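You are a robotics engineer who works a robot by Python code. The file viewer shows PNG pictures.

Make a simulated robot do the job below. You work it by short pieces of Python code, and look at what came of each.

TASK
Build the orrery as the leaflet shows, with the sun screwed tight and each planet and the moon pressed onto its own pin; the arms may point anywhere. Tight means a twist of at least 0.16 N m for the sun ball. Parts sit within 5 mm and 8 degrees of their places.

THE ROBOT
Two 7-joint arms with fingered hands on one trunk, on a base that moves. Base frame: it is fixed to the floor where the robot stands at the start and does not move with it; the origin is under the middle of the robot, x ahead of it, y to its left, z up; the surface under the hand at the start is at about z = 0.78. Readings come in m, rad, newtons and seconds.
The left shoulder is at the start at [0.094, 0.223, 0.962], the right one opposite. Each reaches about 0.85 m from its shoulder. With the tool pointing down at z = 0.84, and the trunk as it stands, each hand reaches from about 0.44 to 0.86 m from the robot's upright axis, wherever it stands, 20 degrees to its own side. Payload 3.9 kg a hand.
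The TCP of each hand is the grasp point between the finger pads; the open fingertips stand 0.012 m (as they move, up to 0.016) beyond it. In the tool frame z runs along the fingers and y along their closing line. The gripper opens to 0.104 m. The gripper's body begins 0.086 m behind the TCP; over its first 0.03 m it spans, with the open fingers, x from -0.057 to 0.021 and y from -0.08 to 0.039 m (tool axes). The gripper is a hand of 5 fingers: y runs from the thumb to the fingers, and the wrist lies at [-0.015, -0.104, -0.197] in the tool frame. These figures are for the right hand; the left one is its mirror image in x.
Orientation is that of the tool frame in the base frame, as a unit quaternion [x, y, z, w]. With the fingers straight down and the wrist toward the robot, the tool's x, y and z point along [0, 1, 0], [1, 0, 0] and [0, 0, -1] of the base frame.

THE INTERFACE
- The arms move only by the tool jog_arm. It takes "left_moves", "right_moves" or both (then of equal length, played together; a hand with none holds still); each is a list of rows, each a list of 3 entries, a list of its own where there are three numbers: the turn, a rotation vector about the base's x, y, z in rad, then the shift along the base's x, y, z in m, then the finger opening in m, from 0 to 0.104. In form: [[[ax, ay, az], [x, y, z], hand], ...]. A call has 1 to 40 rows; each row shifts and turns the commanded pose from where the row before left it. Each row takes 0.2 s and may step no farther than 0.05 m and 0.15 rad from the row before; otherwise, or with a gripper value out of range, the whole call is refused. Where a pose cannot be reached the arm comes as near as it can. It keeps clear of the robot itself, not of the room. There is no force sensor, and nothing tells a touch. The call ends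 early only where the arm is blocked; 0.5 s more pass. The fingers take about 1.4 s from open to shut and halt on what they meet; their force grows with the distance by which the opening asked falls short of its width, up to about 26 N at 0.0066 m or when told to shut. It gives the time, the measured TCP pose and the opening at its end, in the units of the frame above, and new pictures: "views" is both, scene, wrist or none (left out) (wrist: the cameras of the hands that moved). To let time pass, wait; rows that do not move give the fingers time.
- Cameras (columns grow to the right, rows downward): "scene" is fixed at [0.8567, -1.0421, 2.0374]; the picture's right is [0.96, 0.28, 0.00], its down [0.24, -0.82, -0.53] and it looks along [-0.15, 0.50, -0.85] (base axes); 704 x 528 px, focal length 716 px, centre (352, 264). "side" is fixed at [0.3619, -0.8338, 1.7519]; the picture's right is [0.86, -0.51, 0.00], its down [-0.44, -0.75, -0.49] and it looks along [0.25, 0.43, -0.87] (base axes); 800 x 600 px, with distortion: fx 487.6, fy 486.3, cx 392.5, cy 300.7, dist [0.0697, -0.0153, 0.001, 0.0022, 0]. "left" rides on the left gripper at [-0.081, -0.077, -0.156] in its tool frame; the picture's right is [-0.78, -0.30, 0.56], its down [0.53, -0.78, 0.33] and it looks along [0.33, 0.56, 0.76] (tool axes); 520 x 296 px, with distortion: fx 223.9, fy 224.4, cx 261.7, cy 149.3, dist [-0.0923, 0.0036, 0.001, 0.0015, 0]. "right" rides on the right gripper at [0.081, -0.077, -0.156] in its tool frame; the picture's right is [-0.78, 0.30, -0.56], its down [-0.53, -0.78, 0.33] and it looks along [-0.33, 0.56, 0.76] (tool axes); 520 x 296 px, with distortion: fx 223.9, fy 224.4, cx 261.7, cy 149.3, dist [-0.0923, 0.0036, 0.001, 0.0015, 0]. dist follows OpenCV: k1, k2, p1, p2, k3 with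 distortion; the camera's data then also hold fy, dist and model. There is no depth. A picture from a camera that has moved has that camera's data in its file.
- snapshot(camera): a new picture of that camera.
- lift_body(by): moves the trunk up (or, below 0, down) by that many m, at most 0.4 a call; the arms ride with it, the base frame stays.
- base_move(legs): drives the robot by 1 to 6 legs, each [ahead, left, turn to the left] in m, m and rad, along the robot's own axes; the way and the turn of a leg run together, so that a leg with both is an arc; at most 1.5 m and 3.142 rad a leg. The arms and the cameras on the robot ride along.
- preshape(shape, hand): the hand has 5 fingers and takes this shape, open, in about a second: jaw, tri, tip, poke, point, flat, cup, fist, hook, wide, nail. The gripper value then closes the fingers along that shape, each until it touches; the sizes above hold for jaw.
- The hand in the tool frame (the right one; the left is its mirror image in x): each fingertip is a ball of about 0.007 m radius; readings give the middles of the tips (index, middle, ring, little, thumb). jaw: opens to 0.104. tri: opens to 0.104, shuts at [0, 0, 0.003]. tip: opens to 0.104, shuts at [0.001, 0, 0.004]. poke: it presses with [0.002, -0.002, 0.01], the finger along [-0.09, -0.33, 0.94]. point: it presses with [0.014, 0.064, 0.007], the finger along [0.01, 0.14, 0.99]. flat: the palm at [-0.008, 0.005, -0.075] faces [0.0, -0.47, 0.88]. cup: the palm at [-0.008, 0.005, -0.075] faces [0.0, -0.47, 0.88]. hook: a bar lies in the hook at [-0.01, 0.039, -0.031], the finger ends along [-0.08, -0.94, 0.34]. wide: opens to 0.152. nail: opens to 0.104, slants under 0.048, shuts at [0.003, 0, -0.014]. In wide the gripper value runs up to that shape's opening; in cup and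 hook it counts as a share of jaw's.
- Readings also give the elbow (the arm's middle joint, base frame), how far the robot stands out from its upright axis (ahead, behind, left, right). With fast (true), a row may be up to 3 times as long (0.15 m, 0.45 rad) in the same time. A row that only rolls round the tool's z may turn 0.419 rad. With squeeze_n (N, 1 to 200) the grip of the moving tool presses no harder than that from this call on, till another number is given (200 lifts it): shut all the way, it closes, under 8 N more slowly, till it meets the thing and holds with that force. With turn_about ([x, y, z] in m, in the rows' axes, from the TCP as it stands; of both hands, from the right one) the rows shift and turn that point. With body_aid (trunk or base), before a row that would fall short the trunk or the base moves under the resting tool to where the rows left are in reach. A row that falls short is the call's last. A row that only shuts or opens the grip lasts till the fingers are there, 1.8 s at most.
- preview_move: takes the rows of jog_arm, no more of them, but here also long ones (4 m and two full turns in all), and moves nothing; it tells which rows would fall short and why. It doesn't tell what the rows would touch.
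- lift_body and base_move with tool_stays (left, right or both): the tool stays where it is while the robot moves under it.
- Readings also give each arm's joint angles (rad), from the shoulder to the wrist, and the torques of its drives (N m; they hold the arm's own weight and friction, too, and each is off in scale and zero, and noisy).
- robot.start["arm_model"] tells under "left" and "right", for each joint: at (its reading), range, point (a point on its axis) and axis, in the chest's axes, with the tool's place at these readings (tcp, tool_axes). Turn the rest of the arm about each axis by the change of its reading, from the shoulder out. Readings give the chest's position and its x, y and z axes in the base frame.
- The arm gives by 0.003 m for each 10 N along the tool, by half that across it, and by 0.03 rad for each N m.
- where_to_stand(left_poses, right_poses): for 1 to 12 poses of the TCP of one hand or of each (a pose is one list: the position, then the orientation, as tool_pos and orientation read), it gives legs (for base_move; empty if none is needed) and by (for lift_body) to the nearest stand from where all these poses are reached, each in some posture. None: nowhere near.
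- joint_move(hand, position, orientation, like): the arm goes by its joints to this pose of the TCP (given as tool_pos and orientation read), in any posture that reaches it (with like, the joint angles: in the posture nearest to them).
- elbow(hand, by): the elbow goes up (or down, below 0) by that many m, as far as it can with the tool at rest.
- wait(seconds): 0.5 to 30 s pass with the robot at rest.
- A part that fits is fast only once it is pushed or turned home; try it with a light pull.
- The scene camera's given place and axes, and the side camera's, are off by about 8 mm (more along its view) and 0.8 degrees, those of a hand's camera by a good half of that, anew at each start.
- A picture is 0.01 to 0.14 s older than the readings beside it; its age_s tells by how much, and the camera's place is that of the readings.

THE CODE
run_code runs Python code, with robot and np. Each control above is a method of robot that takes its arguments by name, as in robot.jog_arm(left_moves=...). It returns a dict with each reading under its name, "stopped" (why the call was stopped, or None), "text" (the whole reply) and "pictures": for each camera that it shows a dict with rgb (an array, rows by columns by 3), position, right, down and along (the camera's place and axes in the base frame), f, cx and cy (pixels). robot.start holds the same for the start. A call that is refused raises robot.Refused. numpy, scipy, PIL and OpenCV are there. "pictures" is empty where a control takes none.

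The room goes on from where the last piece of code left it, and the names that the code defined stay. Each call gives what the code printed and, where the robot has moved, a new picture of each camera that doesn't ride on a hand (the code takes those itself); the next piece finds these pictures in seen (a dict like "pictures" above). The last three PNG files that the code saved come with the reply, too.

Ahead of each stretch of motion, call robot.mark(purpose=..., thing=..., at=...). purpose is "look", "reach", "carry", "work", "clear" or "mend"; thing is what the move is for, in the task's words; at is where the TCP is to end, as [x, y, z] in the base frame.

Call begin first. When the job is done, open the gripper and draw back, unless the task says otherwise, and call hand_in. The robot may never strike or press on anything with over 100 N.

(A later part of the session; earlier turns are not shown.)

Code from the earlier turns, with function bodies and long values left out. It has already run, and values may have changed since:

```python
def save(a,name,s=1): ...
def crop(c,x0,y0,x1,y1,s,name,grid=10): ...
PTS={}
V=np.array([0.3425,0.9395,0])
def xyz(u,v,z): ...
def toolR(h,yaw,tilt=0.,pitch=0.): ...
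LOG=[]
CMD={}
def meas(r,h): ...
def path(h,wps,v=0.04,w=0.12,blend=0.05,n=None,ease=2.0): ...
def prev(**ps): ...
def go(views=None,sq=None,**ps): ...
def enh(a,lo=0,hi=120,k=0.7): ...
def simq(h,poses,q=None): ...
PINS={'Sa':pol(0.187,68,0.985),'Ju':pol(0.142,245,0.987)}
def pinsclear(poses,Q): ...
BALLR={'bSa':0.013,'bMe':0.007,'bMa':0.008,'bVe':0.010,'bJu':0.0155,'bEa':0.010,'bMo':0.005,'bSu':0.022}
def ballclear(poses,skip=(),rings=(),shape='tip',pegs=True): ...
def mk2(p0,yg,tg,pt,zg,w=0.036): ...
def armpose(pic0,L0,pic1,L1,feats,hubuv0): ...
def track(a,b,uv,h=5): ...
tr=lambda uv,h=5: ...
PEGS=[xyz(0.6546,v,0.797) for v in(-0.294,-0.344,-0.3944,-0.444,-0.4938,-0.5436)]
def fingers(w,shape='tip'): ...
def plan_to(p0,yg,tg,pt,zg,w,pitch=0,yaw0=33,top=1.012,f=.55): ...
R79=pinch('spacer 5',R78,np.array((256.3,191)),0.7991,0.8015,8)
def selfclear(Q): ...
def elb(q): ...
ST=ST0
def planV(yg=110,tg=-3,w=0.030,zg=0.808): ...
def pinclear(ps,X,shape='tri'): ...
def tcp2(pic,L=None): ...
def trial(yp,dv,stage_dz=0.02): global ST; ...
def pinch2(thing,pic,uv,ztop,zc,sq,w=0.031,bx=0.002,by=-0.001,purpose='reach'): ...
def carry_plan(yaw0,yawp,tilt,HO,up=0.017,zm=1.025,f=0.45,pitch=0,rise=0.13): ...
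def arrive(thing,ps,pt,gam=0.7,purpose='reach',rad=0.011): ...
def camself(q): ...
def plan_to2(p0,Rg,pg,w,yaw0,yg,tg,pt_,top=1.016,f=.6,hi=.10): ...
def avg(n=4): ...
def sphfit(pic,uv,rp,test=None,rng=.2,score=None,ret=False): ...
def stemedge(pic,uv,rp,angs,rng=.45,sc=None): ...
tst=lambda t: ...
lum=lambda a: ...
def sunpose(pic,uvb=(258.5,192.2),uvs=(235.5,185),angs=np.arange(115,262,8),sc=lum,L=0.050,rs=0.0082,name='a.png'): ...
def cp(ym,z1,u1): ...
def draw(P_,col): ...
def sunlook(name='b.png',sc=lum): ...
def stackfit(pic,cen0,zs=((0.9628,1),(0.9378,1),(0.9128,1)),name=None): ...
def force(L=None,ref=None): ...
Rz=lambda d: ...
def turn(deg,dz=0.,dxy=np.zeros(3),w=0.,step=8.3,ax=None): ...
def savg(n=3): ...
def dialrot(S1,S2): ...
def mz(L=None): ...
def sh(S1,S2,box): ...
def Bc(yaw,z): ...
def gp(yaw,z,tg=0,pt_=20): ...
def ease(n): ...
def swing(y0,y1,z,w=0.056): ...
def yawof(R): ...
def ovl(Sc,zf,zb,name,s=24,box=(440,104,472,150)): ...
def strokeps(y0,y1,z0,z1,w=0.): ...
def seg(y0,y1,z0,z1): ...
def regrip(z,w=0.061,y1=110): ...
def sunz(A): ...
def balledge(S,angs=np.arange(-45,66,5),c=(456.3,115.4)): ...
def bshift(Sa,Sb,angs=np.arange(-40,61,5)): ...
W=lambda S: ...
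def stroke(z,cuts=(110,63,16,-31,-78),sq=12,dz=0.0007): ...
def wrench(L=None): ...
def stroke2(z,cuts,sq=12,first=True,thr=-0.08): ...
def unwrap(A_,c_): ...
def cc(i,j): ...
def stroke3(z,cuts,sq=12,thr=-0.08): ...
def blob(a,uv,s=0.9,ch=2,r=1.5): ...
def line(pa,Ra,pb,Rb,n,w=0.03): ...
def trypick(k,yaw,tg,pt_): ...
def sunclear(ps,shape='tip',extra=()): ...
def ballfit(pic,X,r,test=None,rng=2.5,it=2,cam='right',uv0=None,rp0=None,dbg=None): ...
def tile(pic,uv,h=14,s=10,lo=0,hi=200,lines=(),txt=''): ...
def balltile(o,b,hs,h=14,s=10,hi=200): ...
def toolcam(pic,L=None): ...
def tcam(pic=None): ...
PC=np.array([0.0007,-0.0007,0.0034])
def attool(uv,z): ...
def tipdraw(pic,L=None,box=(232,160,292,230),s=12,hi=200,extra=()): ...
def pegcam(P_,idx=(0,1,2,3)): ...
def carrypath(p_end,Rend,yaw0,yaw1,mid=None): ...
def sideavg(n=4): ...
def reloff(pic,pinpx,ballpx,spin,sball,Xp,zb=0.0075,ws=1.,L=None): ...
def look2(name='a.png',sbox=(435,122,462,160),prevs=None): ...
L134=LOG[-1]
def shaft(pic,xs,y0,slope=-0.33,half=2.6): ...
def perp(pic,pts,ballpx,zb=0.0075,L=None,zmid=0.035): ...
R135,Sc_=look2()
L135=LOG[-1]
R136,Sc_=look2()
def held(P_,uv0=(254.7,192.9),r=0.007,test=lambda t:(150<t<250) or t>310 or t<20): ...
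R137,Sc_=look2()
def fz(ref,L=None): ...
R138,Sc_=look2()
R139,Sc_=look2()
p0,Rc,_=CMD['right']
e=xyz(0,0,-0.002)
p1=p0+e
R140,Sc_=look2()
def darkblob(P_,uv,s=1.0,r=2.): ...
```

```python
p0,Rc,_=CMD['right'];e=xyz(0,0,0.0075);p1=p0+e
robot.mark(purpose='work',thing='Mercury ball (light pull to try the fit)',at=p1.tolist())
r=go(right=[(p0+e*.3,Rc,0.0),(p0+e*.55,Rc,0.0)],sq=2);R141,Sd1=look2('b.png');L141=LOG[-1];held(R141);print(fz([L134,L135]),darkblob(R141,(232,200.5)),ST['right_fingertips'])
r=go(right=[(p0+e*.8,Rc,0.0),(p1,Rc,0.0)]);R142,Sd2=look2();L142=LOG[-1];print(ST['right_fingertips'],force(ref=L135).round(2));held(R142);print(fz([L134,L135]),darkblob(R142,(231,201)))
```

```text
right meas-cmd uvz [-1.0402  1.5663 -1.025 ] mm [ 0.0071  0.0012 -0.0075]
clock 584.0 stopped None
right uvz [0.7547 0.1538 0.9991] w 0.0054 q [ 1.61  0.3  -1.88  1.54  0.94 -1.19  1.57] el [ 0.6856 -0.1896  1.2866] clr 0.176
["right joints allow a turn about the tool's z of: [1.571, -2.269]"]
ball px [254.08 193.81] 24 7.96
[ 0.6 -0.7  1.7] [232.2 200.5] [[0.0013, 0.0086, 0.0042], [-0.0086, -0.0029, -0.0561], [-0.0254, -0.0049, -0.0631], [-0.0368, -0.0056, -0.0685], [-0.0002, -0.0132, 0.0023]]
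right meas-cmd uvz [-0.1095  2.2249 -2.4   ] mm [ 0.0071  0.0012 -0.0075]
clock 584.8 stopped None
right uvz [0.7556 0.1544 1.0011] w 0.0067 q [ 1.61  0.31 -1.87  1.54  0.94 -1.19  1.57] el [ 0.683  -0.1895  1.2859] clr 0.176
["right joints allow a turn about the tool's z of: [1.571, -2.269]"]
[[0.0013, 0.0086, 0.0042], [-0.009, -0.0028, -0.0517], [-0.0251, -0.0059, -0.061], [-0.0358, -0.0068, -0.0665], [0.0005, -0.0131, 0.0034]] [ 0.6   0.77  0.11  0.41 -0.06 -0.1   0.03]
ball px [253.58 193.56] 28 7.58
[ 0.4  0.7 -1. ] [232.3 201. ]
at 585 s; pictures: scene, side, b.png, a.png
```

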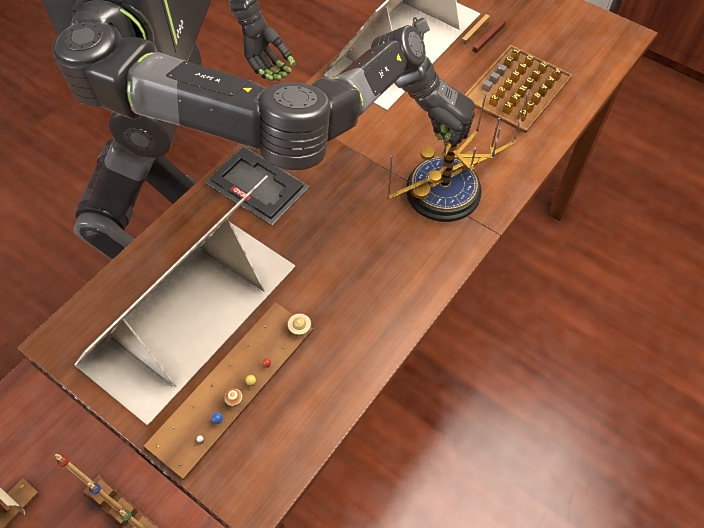

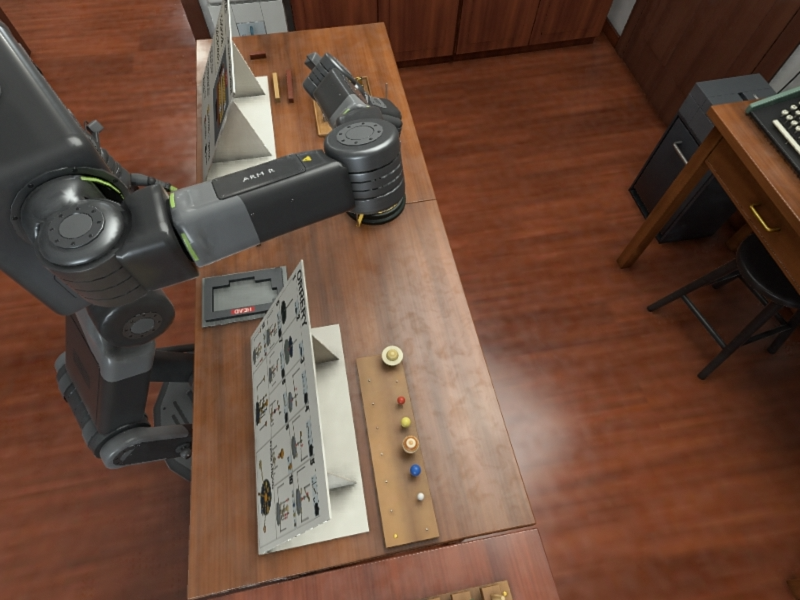

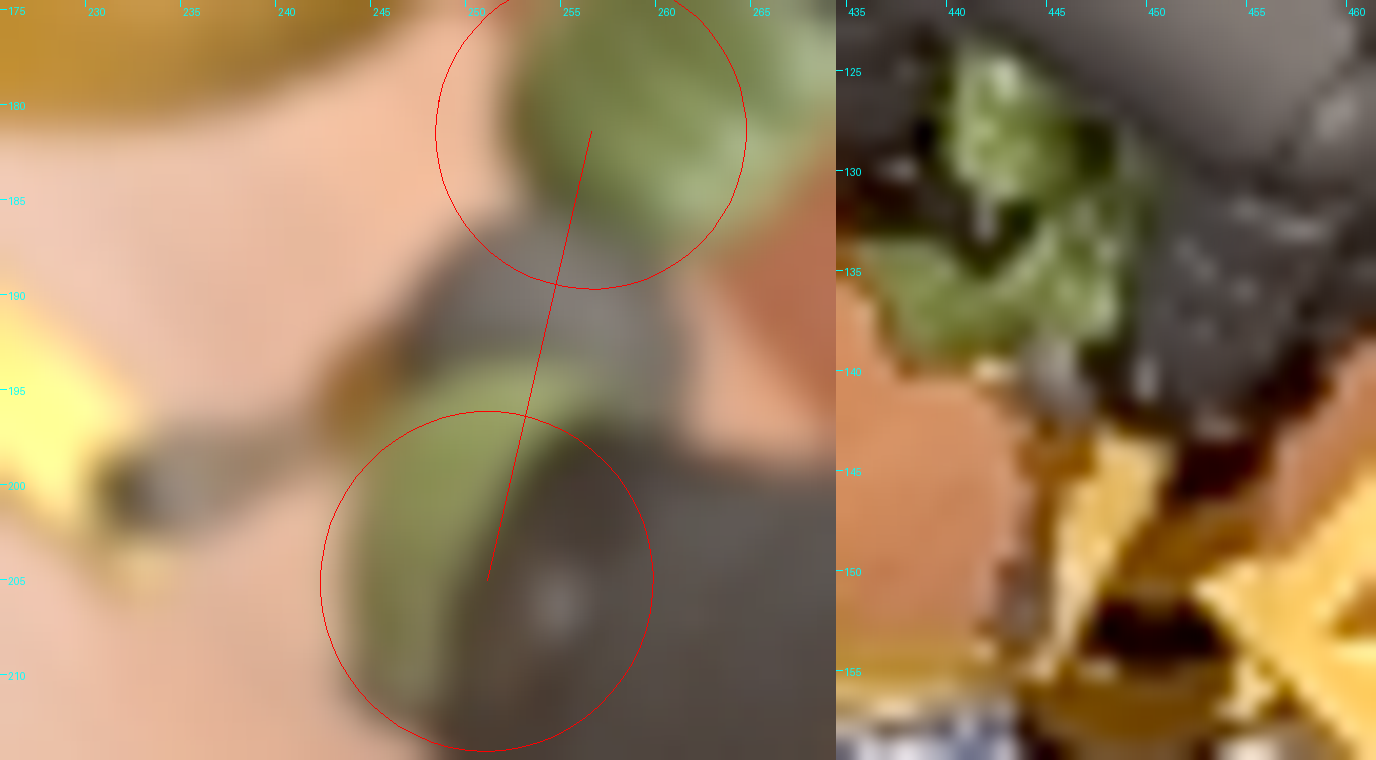

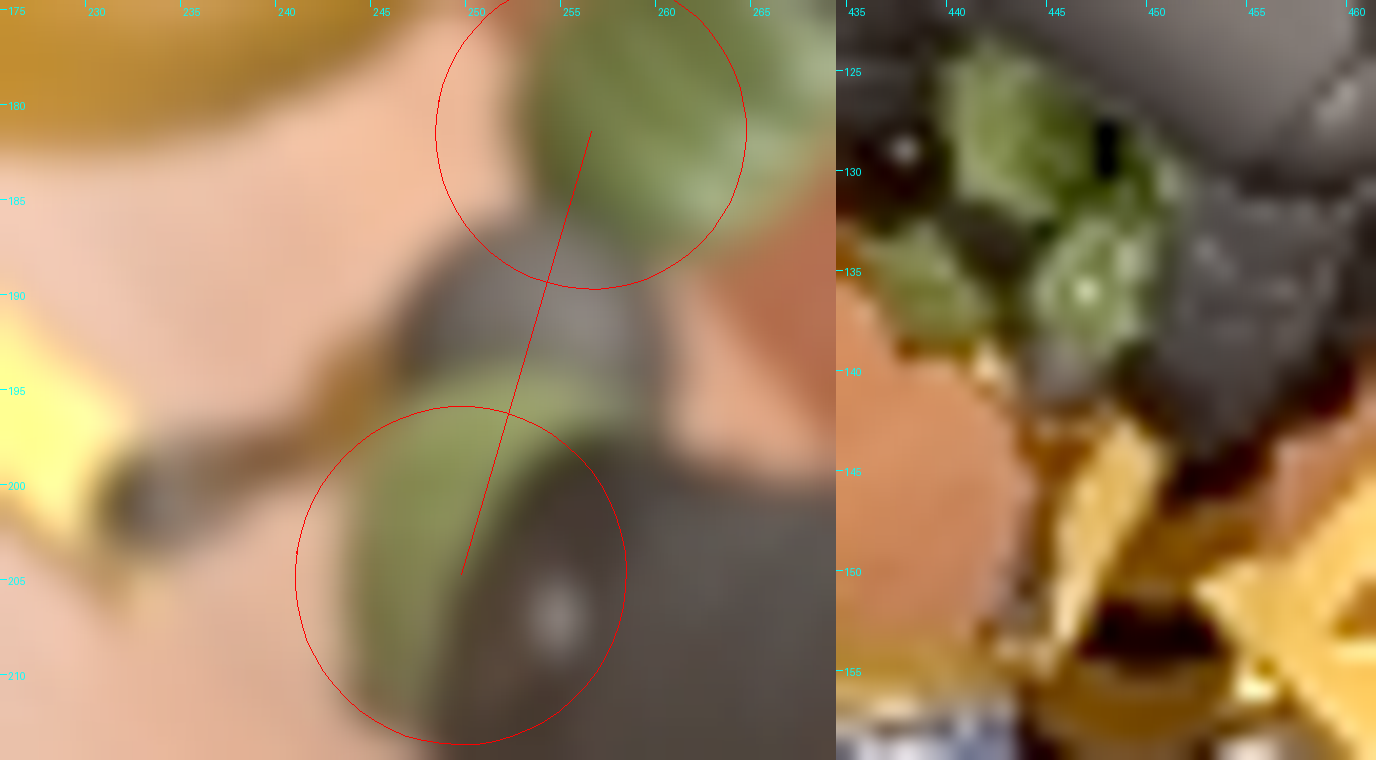

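```python
p0,Rc,_=CMD['right'];e=xyz(0,0,0.003);p1=p0+e
robot.mark(purpose='work',thing='Mercury ball (light pull to try the fit)',at=p1.tolist())
r=go(right=[(p0+e*.5,Rc,0.0),(p1,Rc,0.0)]);R143,Sd3=look2();L143=LOG[-1];print(ST['right_fingertips'],force(ref=L135).round(2));held(R143,(252.5,194.2));print(fz([L134,L135]),darkblob(R143,(231,201.5)))
```

```text
right meas-cmd uvz [-0.9814  2.8649 -1.    ] mm [ 0.0071  0.0012 -0.0089]
clock 585.7 stopped None
right uvz [0.7547 0.1551 1.0055] w 0.0051 q [ 1.62  0.31 -1.87  1.55  0.95 -1.2   1.57] el [ 0.685  -0.1887  1.2844] clr 0.178
["right joints allow a turn about the tool's z of: [1.571, -2.269]"]
[[0.0011, 0.0075, 0.0048], [-0.009, -0.0028, -0.0517], [-0.0251, -0.0059, -0.061], [-0.0358, -0.0068, -0.0665], [0.0011, -0.0095, 0.0016]] [ 0.35 -0.13 -0.29  0.36  0.06 -0.    0.01]
ball px [252.11 194.82] 22 7.88
[0.6 0.1 0. ] [231.15 201.3 ]
at 586 s; pictures: scene, side, a.png
```

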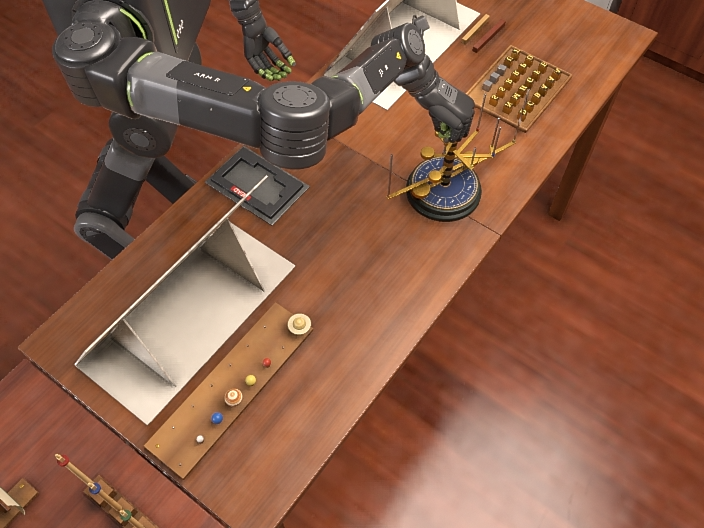

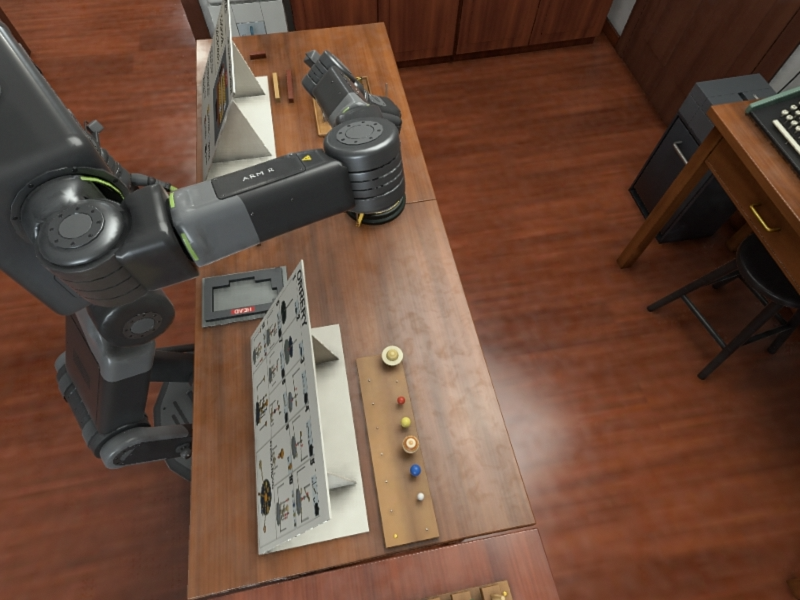

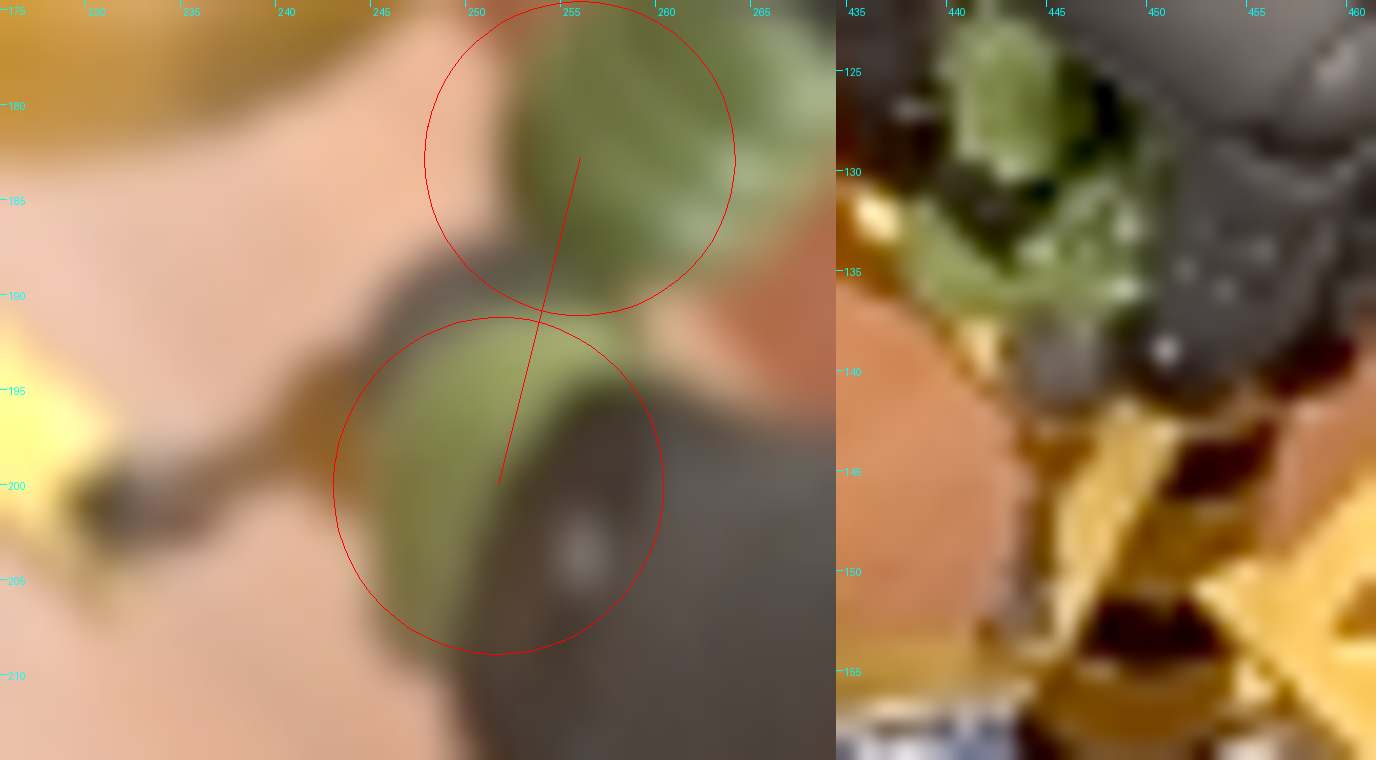

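```python
p0,Rc,_=CMD['right'];e=xyz(0,0,-0.004)+Rc@np.array([-0.0015,0,0]);p1=p0+e
robot.mark(purpose='work',thing='Mercury ball (press home)',at=p1.tolist())
r=go(right=[(p0+e*[1,1,0],Rc,0.0),(p0+e*[1,1,.5],Rc,0.0),(p1,Rc,0.0)],sq=12);R144,Sd4=look2();L144=LOG[-1];print(ST['right_fingertips'],force(ref=L135).round(2));print(fz([L134,L135]),darkblob(R144,(232,201)))
```

```text
right meas-cmd uvz [-1.4915  3.5295  1.3   ] mm [ 0.0108 -0.0004 -0.0089]
clock 586.9 stopped None
right uvz [0.7548 0.1544 1.0038] w 0.0 q [ 1.61  0.31 -1.87  1.54  0.94 -1.2   1.57] el [ 0.6848 -0.1927  1.2845] clr 0.178
["right joints allow a turn about the tool's z of: [1.571, -2.269]"]
[[0.0018, 0.0046, 0.004], [-0.009, -0.003, -0.0501], [-0.025, -0.0057, -0.0578], [-0.0366, -0.009, -0.0646], [-0.0004, -0.0083, 0.0016]] [-1.5   0.39 -2.53  0.53  0.57 -0.16 -0.04]
[0.4 0.8 4.5] [230.  201.4]
at 587 s; pictures: scene, side, a.png
```

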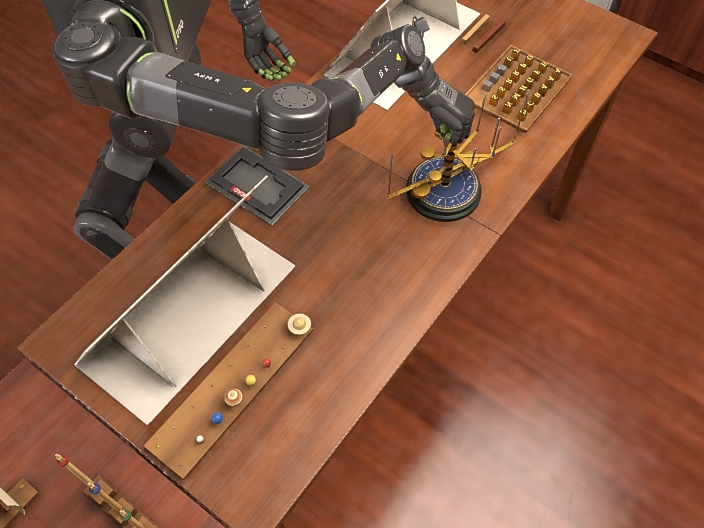

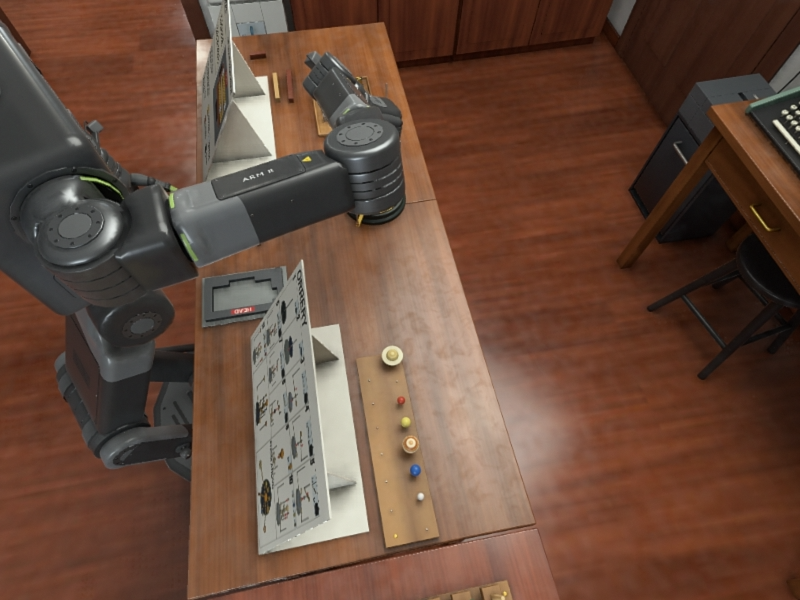

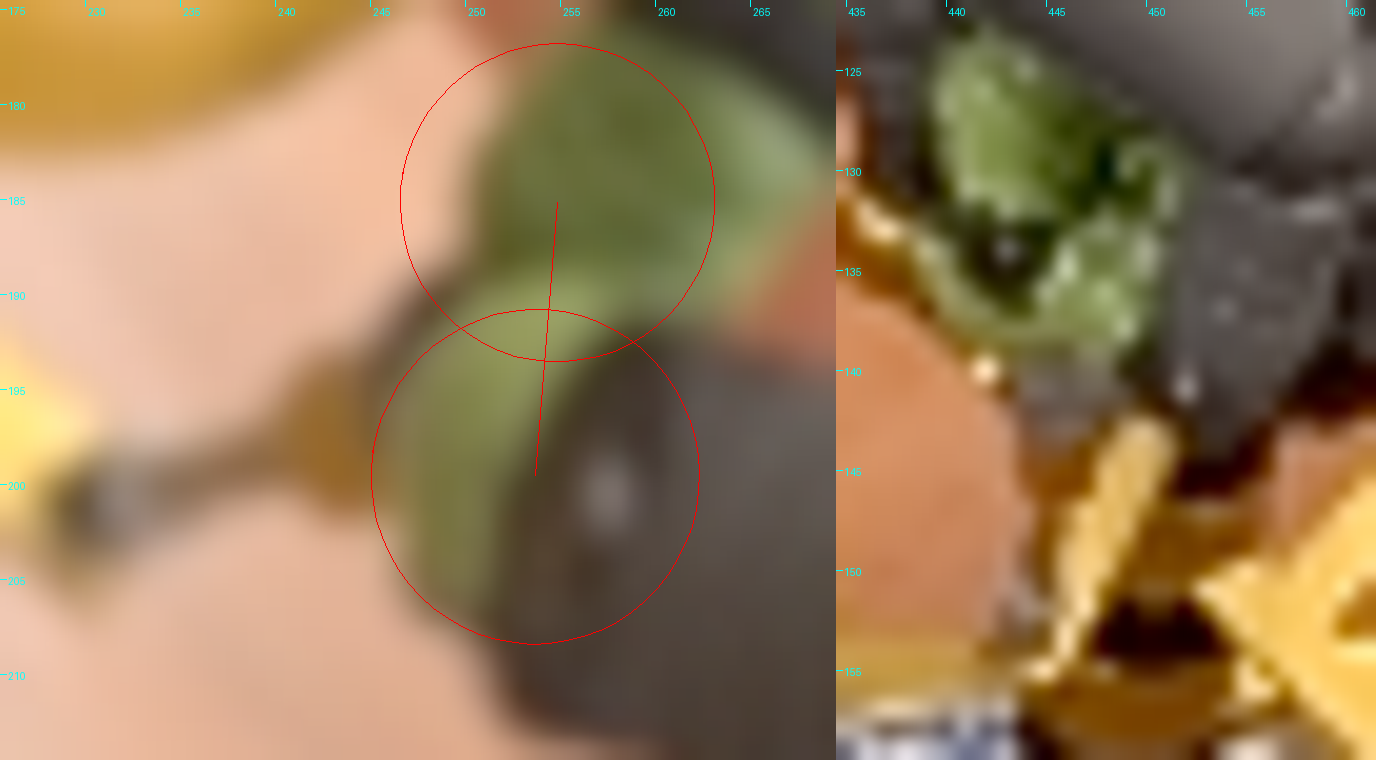

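```python
p0,Rc,_=CMD['right'];e=xyz(0,-0.0006,-0.003);p1=p0+e
robot.mark(purpose='work',thing='Mercury ball (press home)',at=p1.tolist())
r=go(right=[(p0+e*.5,Rc,0.0),(p1,Rc,0.0)],sq=12);R145,Sd5=look2('b.png');L145=LOG[-1];print(ST['right_fingertips'],force(ref=L135).round(2));print(fz([L134,L135]),darkblob(R145,(230,201)))
p2=p1+[0,0,0.022]
robot.mark(purpose='clear',thing='Mercury ball',at=p2.tolist())
r=go(right=[(p1+[0,0,.003],Rc,0.0),(p1+[0,0,.008],Rc,0.0),(p1+[0,0,.015],Rc,0.012),(p2,Rc,0.024)]);R146,Sd6=look2();L146=LOG[-1]
save(np.hstack([np.array(crop(enh(S,20,230),436,128,456,158,24,None,grid=5)) for S in (Sd3,Sd5,Sd6)]),'c.png')
```

```text
right meas-cmd uvz [-1.3369  3.1215  2.9   ] mm [ 0.0099 -0.0022 -0.0061]
clock 587.5 stopped None
right uvz [0.7549 0.1533 1.0024] w 0.0008 q [ 1.61  0.31 -1.87  1.54  0.93 -1.19  1.57] el [ 0.6851 -0.1921  1.2818] clr 0.177
["right joints allow a turn about the tool's z of: [1.571, -2.269]"]
[[0.0018, 0.0046, 0.004], [-0.009, -0.0047, -0.0523], [-0.0246, -0.007, -0.06], [-0.0367, -0.0072, -0.0658], [-0.0004, -0.0083, 0.0016]] [-3.59  1.03 -4.66  0.16  0.78 -0.16 -0.02]
[-1.4 -0.2 10.1] [229.55 201.  ]
right meas-cmd uvz [ 0.3464  2.8837 -0.6   ] mm [ 0.0071  0.0012 -0.0118]
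clock 588.8 stopped None
right uvz [0.7566 0.1531 1.0209] w 0.0184 q [ 1.64  0.32 -1.87  1.55  0.97 -1.2   1.55] el [ 0.6855 -0.1947  1.2989] clr 0.185
["right joints allow a turn about the tool's z of: [1.571, -2.269]"]
at 589 s; pictures: scene, side, b.png, a.png, c.png
```

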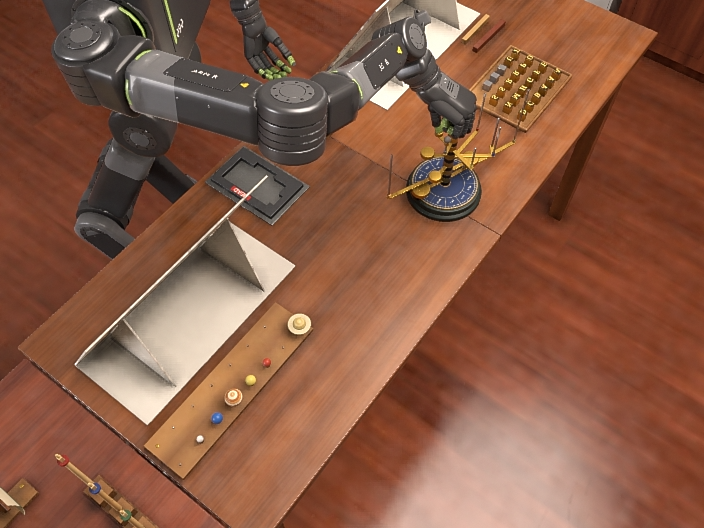

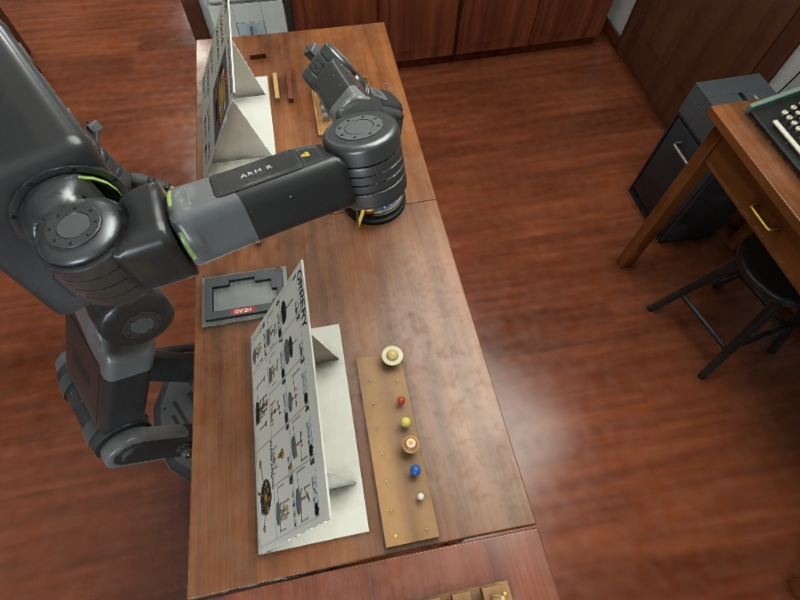

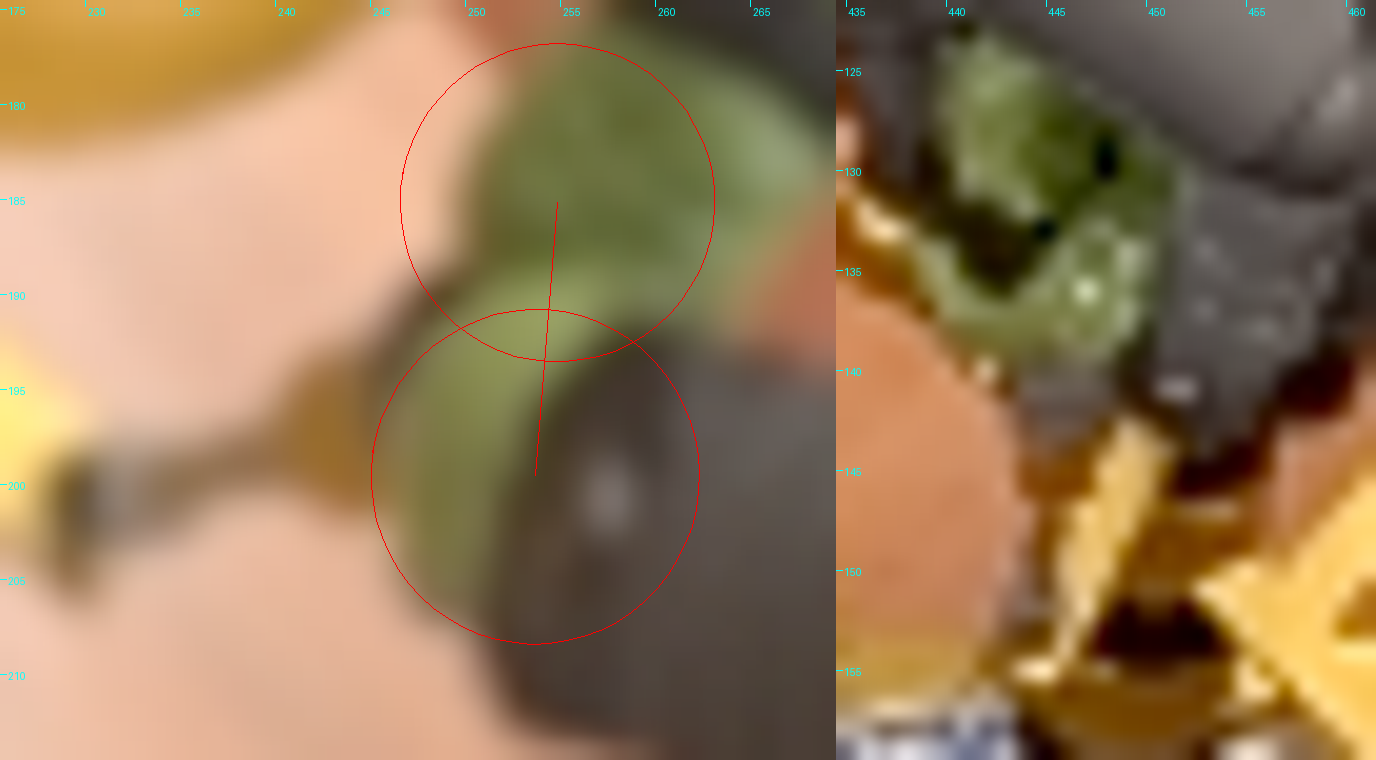

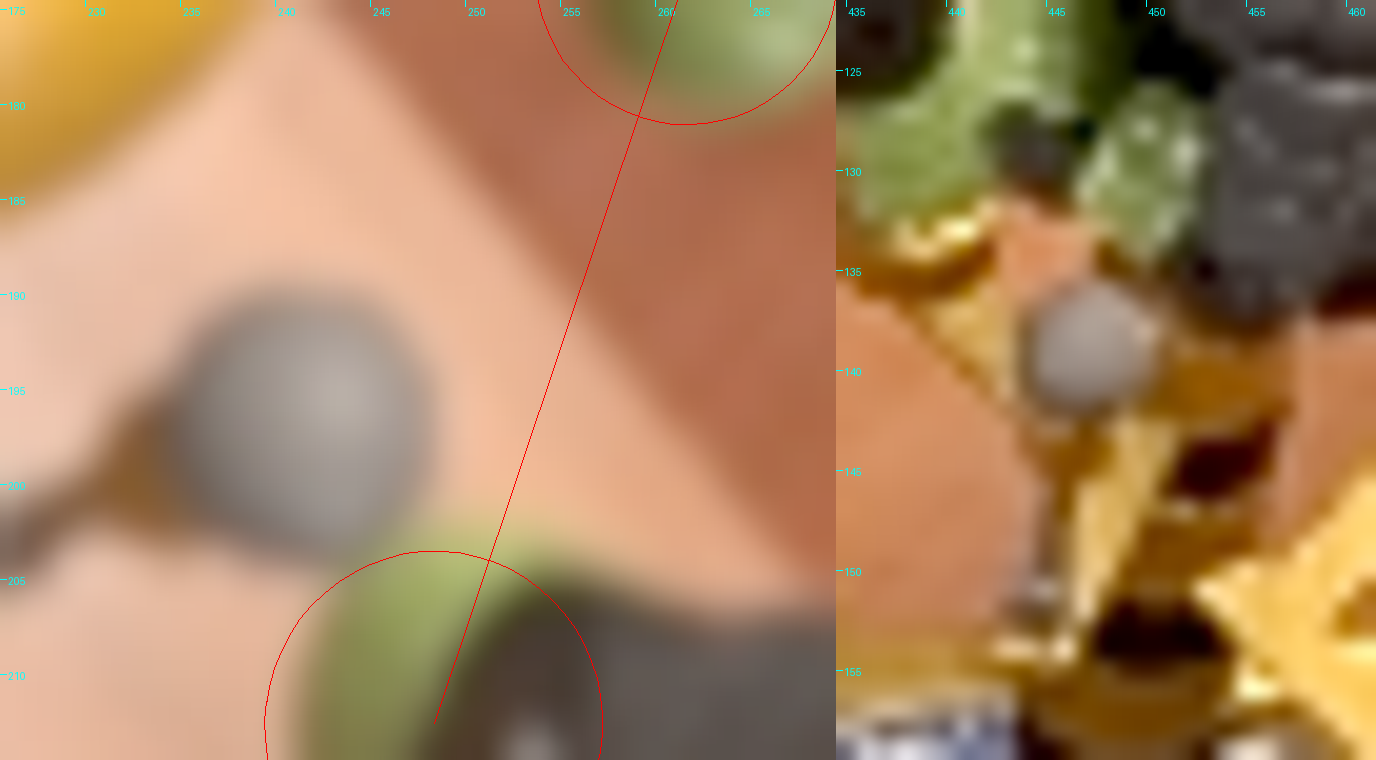

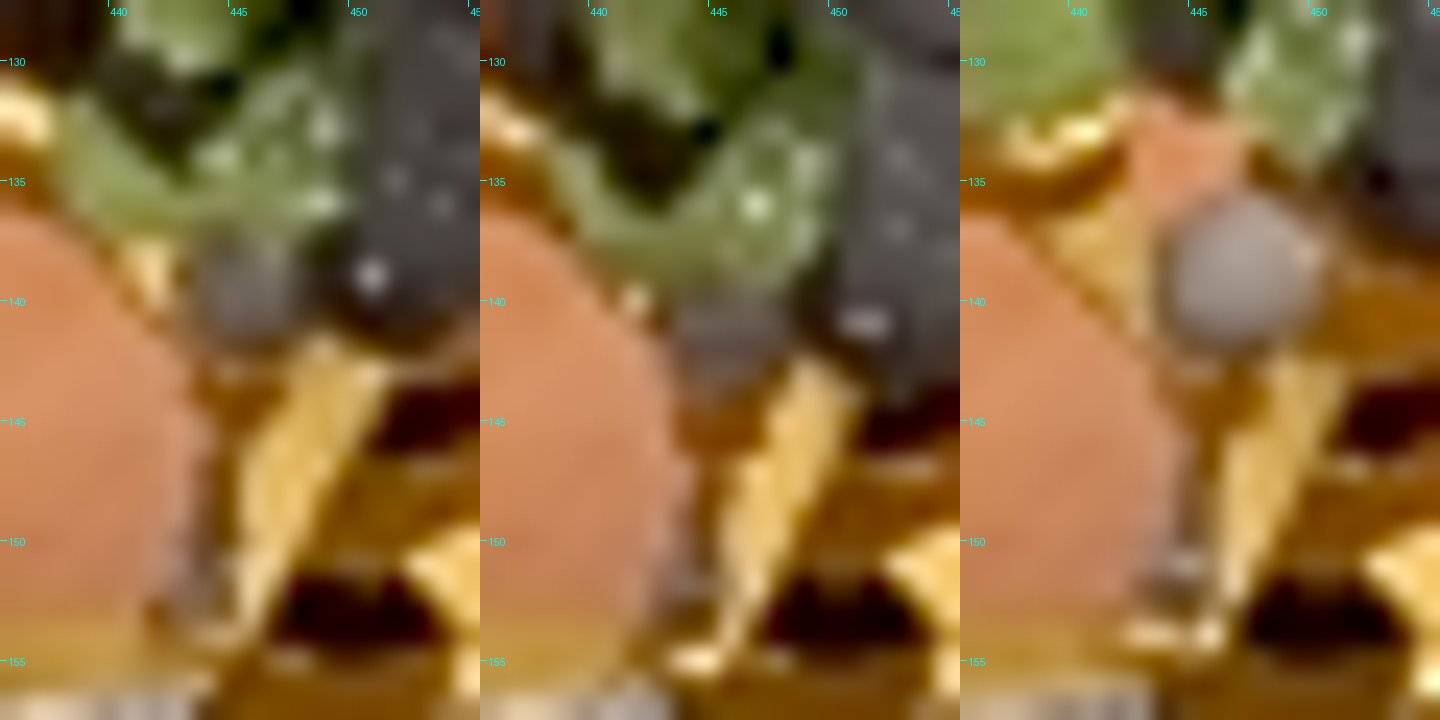

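```python
DONE={'Me':np.r_[PINS['Me'][:2],0.994]};RB=dict(BALLR);BALLR.pop('bMe')
PEGS_=list(PEGS)
q0=np.array(ST['right_joint angles']);t0,R0=meas(ST,'right')
for k in ['bEa','bVe','bMo']:
    for yaw in (125,140,150,160,170):
        c_,b_,m_,cs_,q_=trypick(k,yaw,0,0);print(k,yaw,'cl %.3f ball %.3f jm %.2f cam %.3f'%(c_,b_,m_,cs_),q_.round(2))
```

```text
bEa 125 cl 0.079 ball 0.006 jm 0.10 cam 0.105 [ 1.12  1.32 -2.21  0.93  2.76 -1.24 -2.66]
bEa 140 cl 0.083 ball 0.013 jm 0.24 cam 0.106 [ 1.09  1.28 -2.11  0.91  2.56 -1.32 -2.76]
bEa 150 cl 0.086 ball 0.012 jm 0.17 cam 0.107 [ 1.09  1.27 -2.06  0.92  2.43 -1.36 -2.83]
bEa 160 cl 0.084 ball 0.011 jm 0.10 cam 0.108 [ 1.09  1.26 -2.03  0.95  2.3  -1.38 -2.9 ]
bEa 170 cl 0.079 ball 0.011 jm 0.03 cam 0.108 [ 1.1   1.25 -2.02  1.    2.17 -1.4  -2.97]
bVe 125 cl 0.083 ball 0.006 jm 0.28 cam 0.103 [ 1.19  1.33 -2.11  1.21  2.58 -1.07 -2.39]
bVe 140 cl 0.088 ball 0.013 jm 0.43 cam 0.103 [ 1.16  1.28 -2.04  1.17  2.43 -1.19 -2.5 ]
bVe 150 cl 0.092 ball 0.017 jm 0.43 cam 0.104 [ 1.15  1.25 -2.01  1.17  2.32 -1.26 -2.57]
bVe 160 cl 0.094 ball 0.020 jm 0.36 cam 0.105 [ 1.15  1.22 -1.98  1.17  2.22 -1.31 -2.64]
bVe 170 cl 0.096 ball 0.024 jm 0.29 cam 0.106 [ 1.15  1.2  -1.97  1.19  2.11 -1.35 -2.71]
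bMo 125 cl 0.064 ball 0.012 jm 0.10 cam 0.105 [ 0.84  1.28 -1.93  0.69  2.74 -1.39 -2.75]
bMo 140 cl 0.075 ball 0.019 jm 0.08 cam 0.108 [ 0.99  1.23 -2.13  0.68  2.67 -1.42 -2.92]
bMo 150 cl 0.068 ball 0.020 jm 0.06 cam 0.108 [ 0.81  1.24 -1.72  0.71  2.34 -1.48 -2.94]
bMo 160 cl 0.058 ball 0.019 jm 0.02 cam 0.108 [ 0.64  1.24 -1.36  0.76  2.04 -1.55 -2.98]
bMo 170 cl -0.037 ball 0.018 jm 0.02 cam 0.107 [ 0.24  1.18 -0.61  0.88  1.57 -1.7  -2.98]
at 589 s; pictures: none, as the robot has not moved
```

```python
def doneclear(ps,skip=()):
    return sunclear(ps,extra=[(X,RB['b'+k]+(0.01 if k=='Sa' else 0)) for k,X in DONE.items() if k not in skip])
def topick(k,yaw,zc,via=None,hover=0.024):
    p0,R0,_=CMD['right'];y0=yawof(R0);Rg=toolR('right',yaw,0,0);w=2*RB[k]+0.013
    pg=np.r_[(PTS[k]-Rg@PC)[:2],zc+hover]+xyz(0.001,-0.002,0);f=lambda a,t,p_:toolR('right',y0+(yaw-y0)*a,t,p_)
    wp=[(np.r_[p0[:2],max(p0[2]+.012,1.04)],None,w)]+(via or [])+[(xyz(0.775,-0.02,1.05),f(.4,-10,6),w),(xyz(0.755,(pg@V)+0.1,0.94),f(.85,-8,5),w),(pg+[0,0,.04],Rg,w),(pg,None,None)]
    ps=path('right',wp,v=0.042,w=0.135,blend=0.05);Q,cl=simq('right',ps)
    print(len(ps),'cl',cl.min().round(3),'q6',np.abs(Q[:,5]).min().round(2),'cam',min(camself(q) for q in Q).round(3),Q[-1].round(2),'pins',pinsclear(ps,Q).min().round(3),'done',doneclear(ps).min().round(3),ballclear(ps))
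    return ps
ps=topick('bEa',143,0.8131);prev(right=ps)
pic=arrive('Earth ball',ps,PTS['bEa'],rad=0.0096);R147=avg(6);L147=LOG[-1];Sx=savg(8)
crop(enh(Sx,20,230),425,95,510,180,12,'c.png')
```

```text
21 cl 0.101 q6 0.75 cam 0.089 [ 1.32  1.33 -2.29  1.    2.52 -1.34 -2.76] pins 0.038 done 0.023 (0.019, 'bEa', 0, 20)
every row is in reach
right fingertips at the last pose, as now bent (base frame): [[0.491, -0.684, 0.831], [0.511, -0.698, 0.882], [0.526, -0.692, 0.891], [0.536, -0.687, 0.897], [0.512, -0.716, 0.832]]
21 cl 0.101 minq6 0.75 [ 1.32  1.33 -2.29  1.    2.52 -1.34 -2.76]
right meas-cmd uvz [ 2.1174  1.3913 -2.    ] mm [-0.0052  0.0036 -0.0098]
clock 594.2 stopped None
right uvz [ 0.7124 -0.4866  0.8351] w 0.0273 q [ 1.21  1.37 -2.07  1.04  2.4  -1.37 -2.68] el [ 0.581  -0.5187  1.2334] clr 0.093
["right joints allow a turn about the tool's z of: [2.443, -0.698]"]
[ 0.15 -0.42 -0.66  0.81 -0.35  0.34 -0.13] tcp2 [ 0.7121 -0.4863  0.8342]
at 594 s; pictures: scene, side, a.png, b.png, c.png
```

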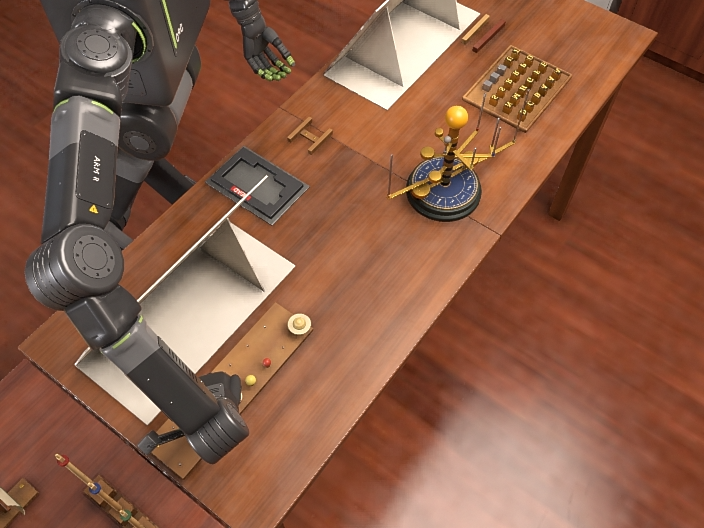

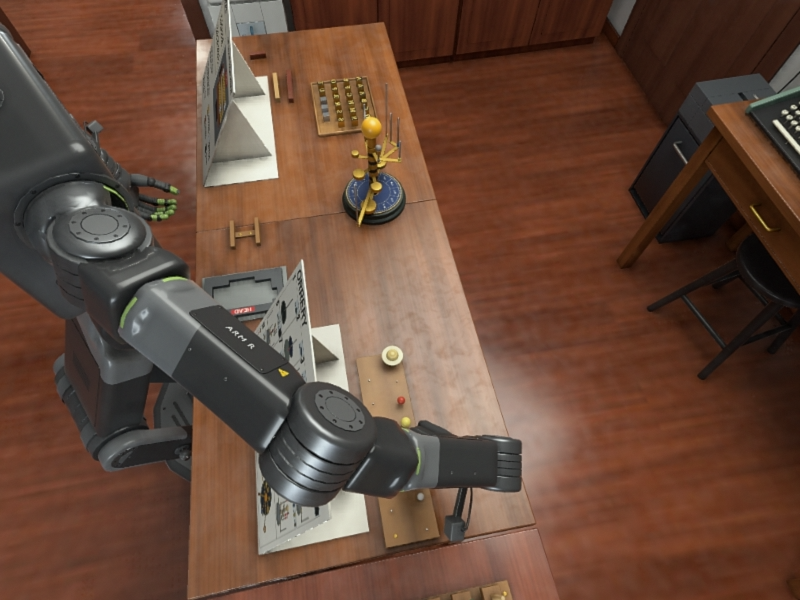

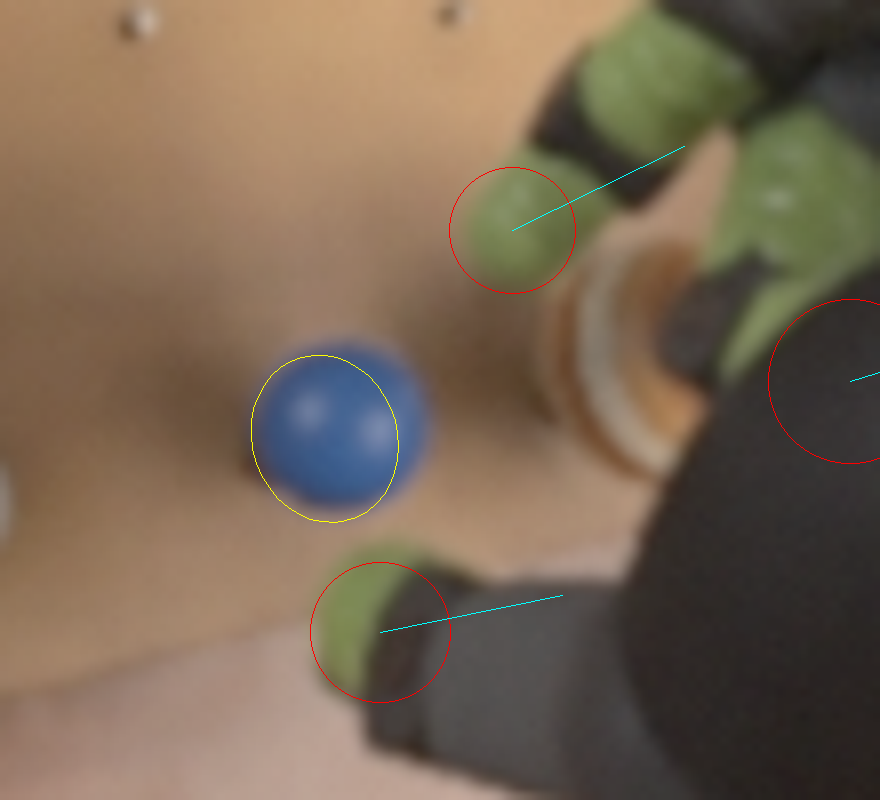

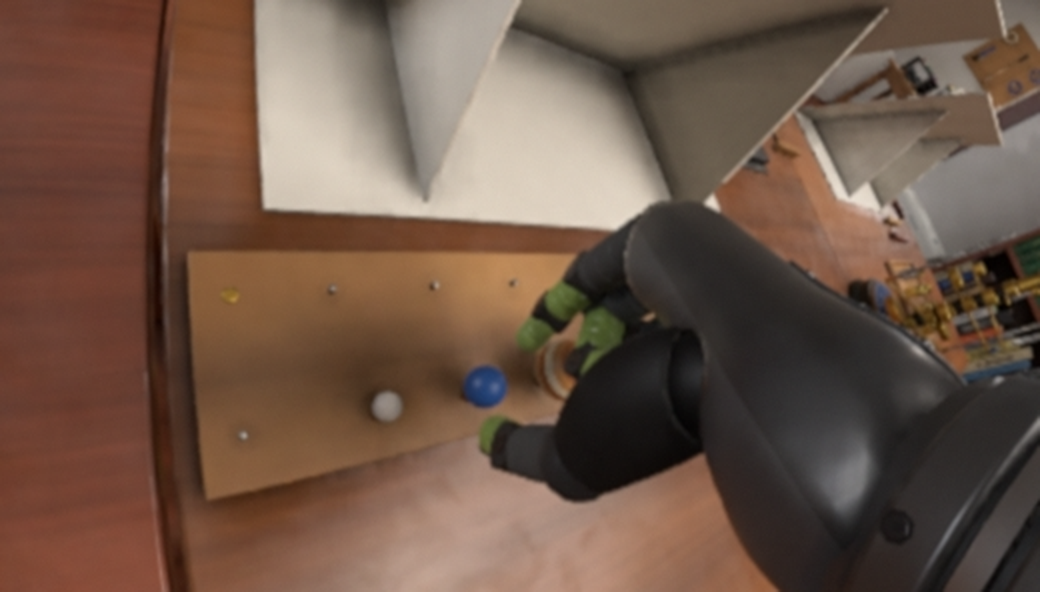

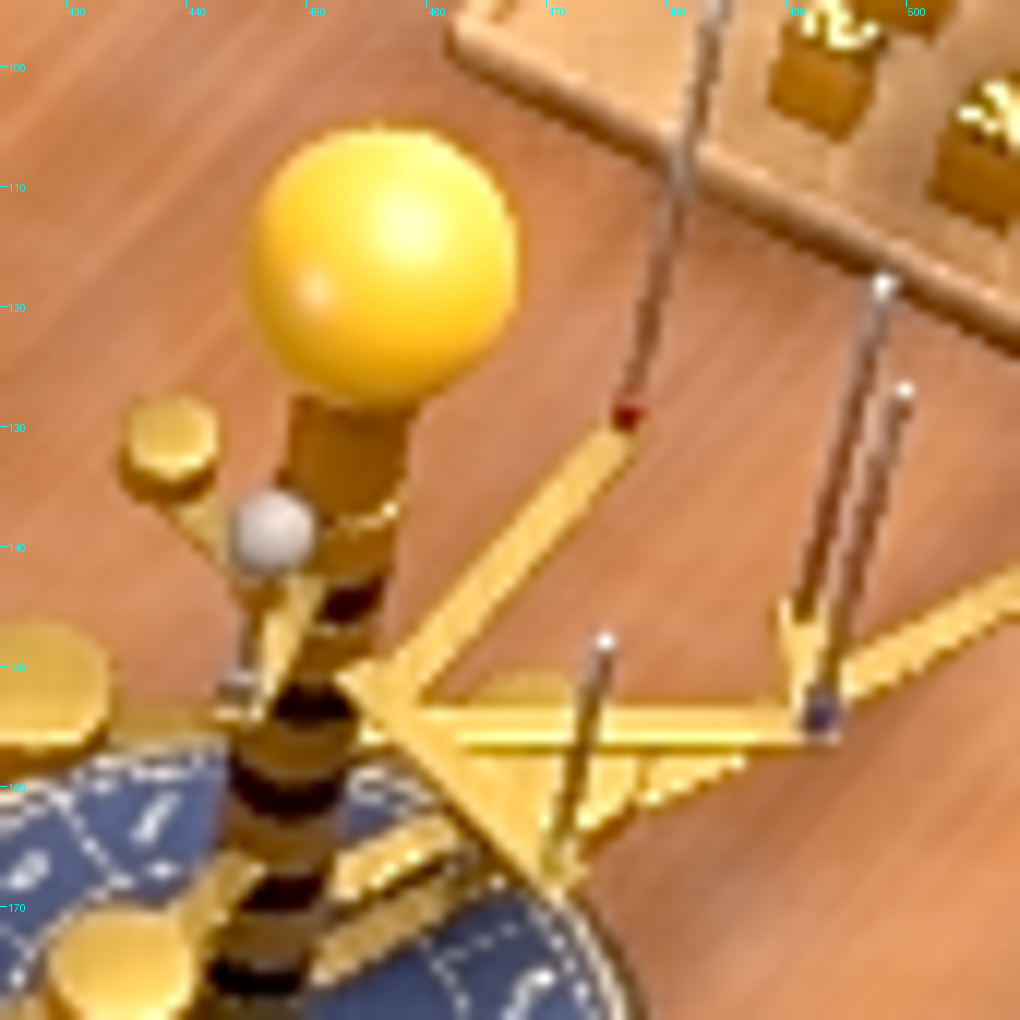

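```python
save(np.hstack([tile(R147,(115,147),16,12),tile(R147,(121,218),16,12),tile(R79,(165,148),30,6)[:384] if False else tile(R147,(166,145),16,12)]),'a.png')
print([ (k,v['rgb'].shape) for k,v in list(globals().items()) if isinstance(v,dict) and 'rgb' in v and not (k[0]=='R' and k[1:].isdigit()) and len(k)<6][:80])
import glob,os;print(sorted(glob.glob('*.png')))
```

```text
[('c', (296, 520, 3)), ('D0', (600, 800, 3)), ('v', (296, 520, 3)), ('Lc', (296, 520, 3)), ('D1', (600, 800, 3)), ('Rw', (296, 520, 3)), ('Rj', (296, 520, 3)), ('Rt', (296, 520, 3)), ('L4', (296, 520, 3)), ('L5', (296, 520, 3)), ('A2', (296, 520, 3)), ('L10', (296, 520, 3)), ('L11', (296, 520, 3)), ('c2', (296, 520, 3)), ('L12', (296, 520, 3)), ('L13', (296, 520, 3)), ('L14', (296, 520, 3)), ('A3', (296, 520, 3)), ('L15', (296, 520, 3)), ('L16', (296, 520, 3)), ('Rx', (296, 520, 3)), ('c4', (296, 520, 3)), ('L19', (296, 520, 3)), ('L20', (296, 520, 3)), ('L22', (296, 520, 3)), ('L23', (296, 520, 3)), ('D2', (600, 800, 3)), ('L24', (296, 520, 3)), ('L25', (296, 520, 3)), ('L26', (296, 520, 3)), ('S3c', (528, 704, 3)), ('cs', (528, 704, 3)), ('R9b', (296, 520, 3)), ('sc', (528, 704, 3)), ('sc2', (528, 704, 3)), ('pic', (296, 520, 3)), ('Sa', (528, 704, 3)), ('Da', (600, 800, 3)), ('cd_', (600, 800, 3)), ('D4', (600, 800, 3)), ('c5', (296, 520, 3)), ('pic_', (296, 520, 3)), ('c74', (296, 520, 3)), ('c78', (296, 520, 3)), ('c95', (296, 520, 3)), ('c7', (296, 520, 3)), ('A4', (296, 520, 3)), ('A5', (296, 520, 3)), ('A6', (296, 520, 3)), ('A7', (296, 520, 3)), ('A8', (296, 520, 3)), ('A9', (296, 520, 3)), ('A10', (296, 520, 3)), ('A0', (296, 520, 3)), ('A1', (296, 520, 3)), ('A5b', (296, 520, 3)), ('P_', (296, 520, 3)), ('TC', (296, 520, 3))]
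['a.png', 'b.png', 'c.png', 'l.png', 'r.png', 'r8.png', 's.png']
at 594 s; pictures: a.png
```

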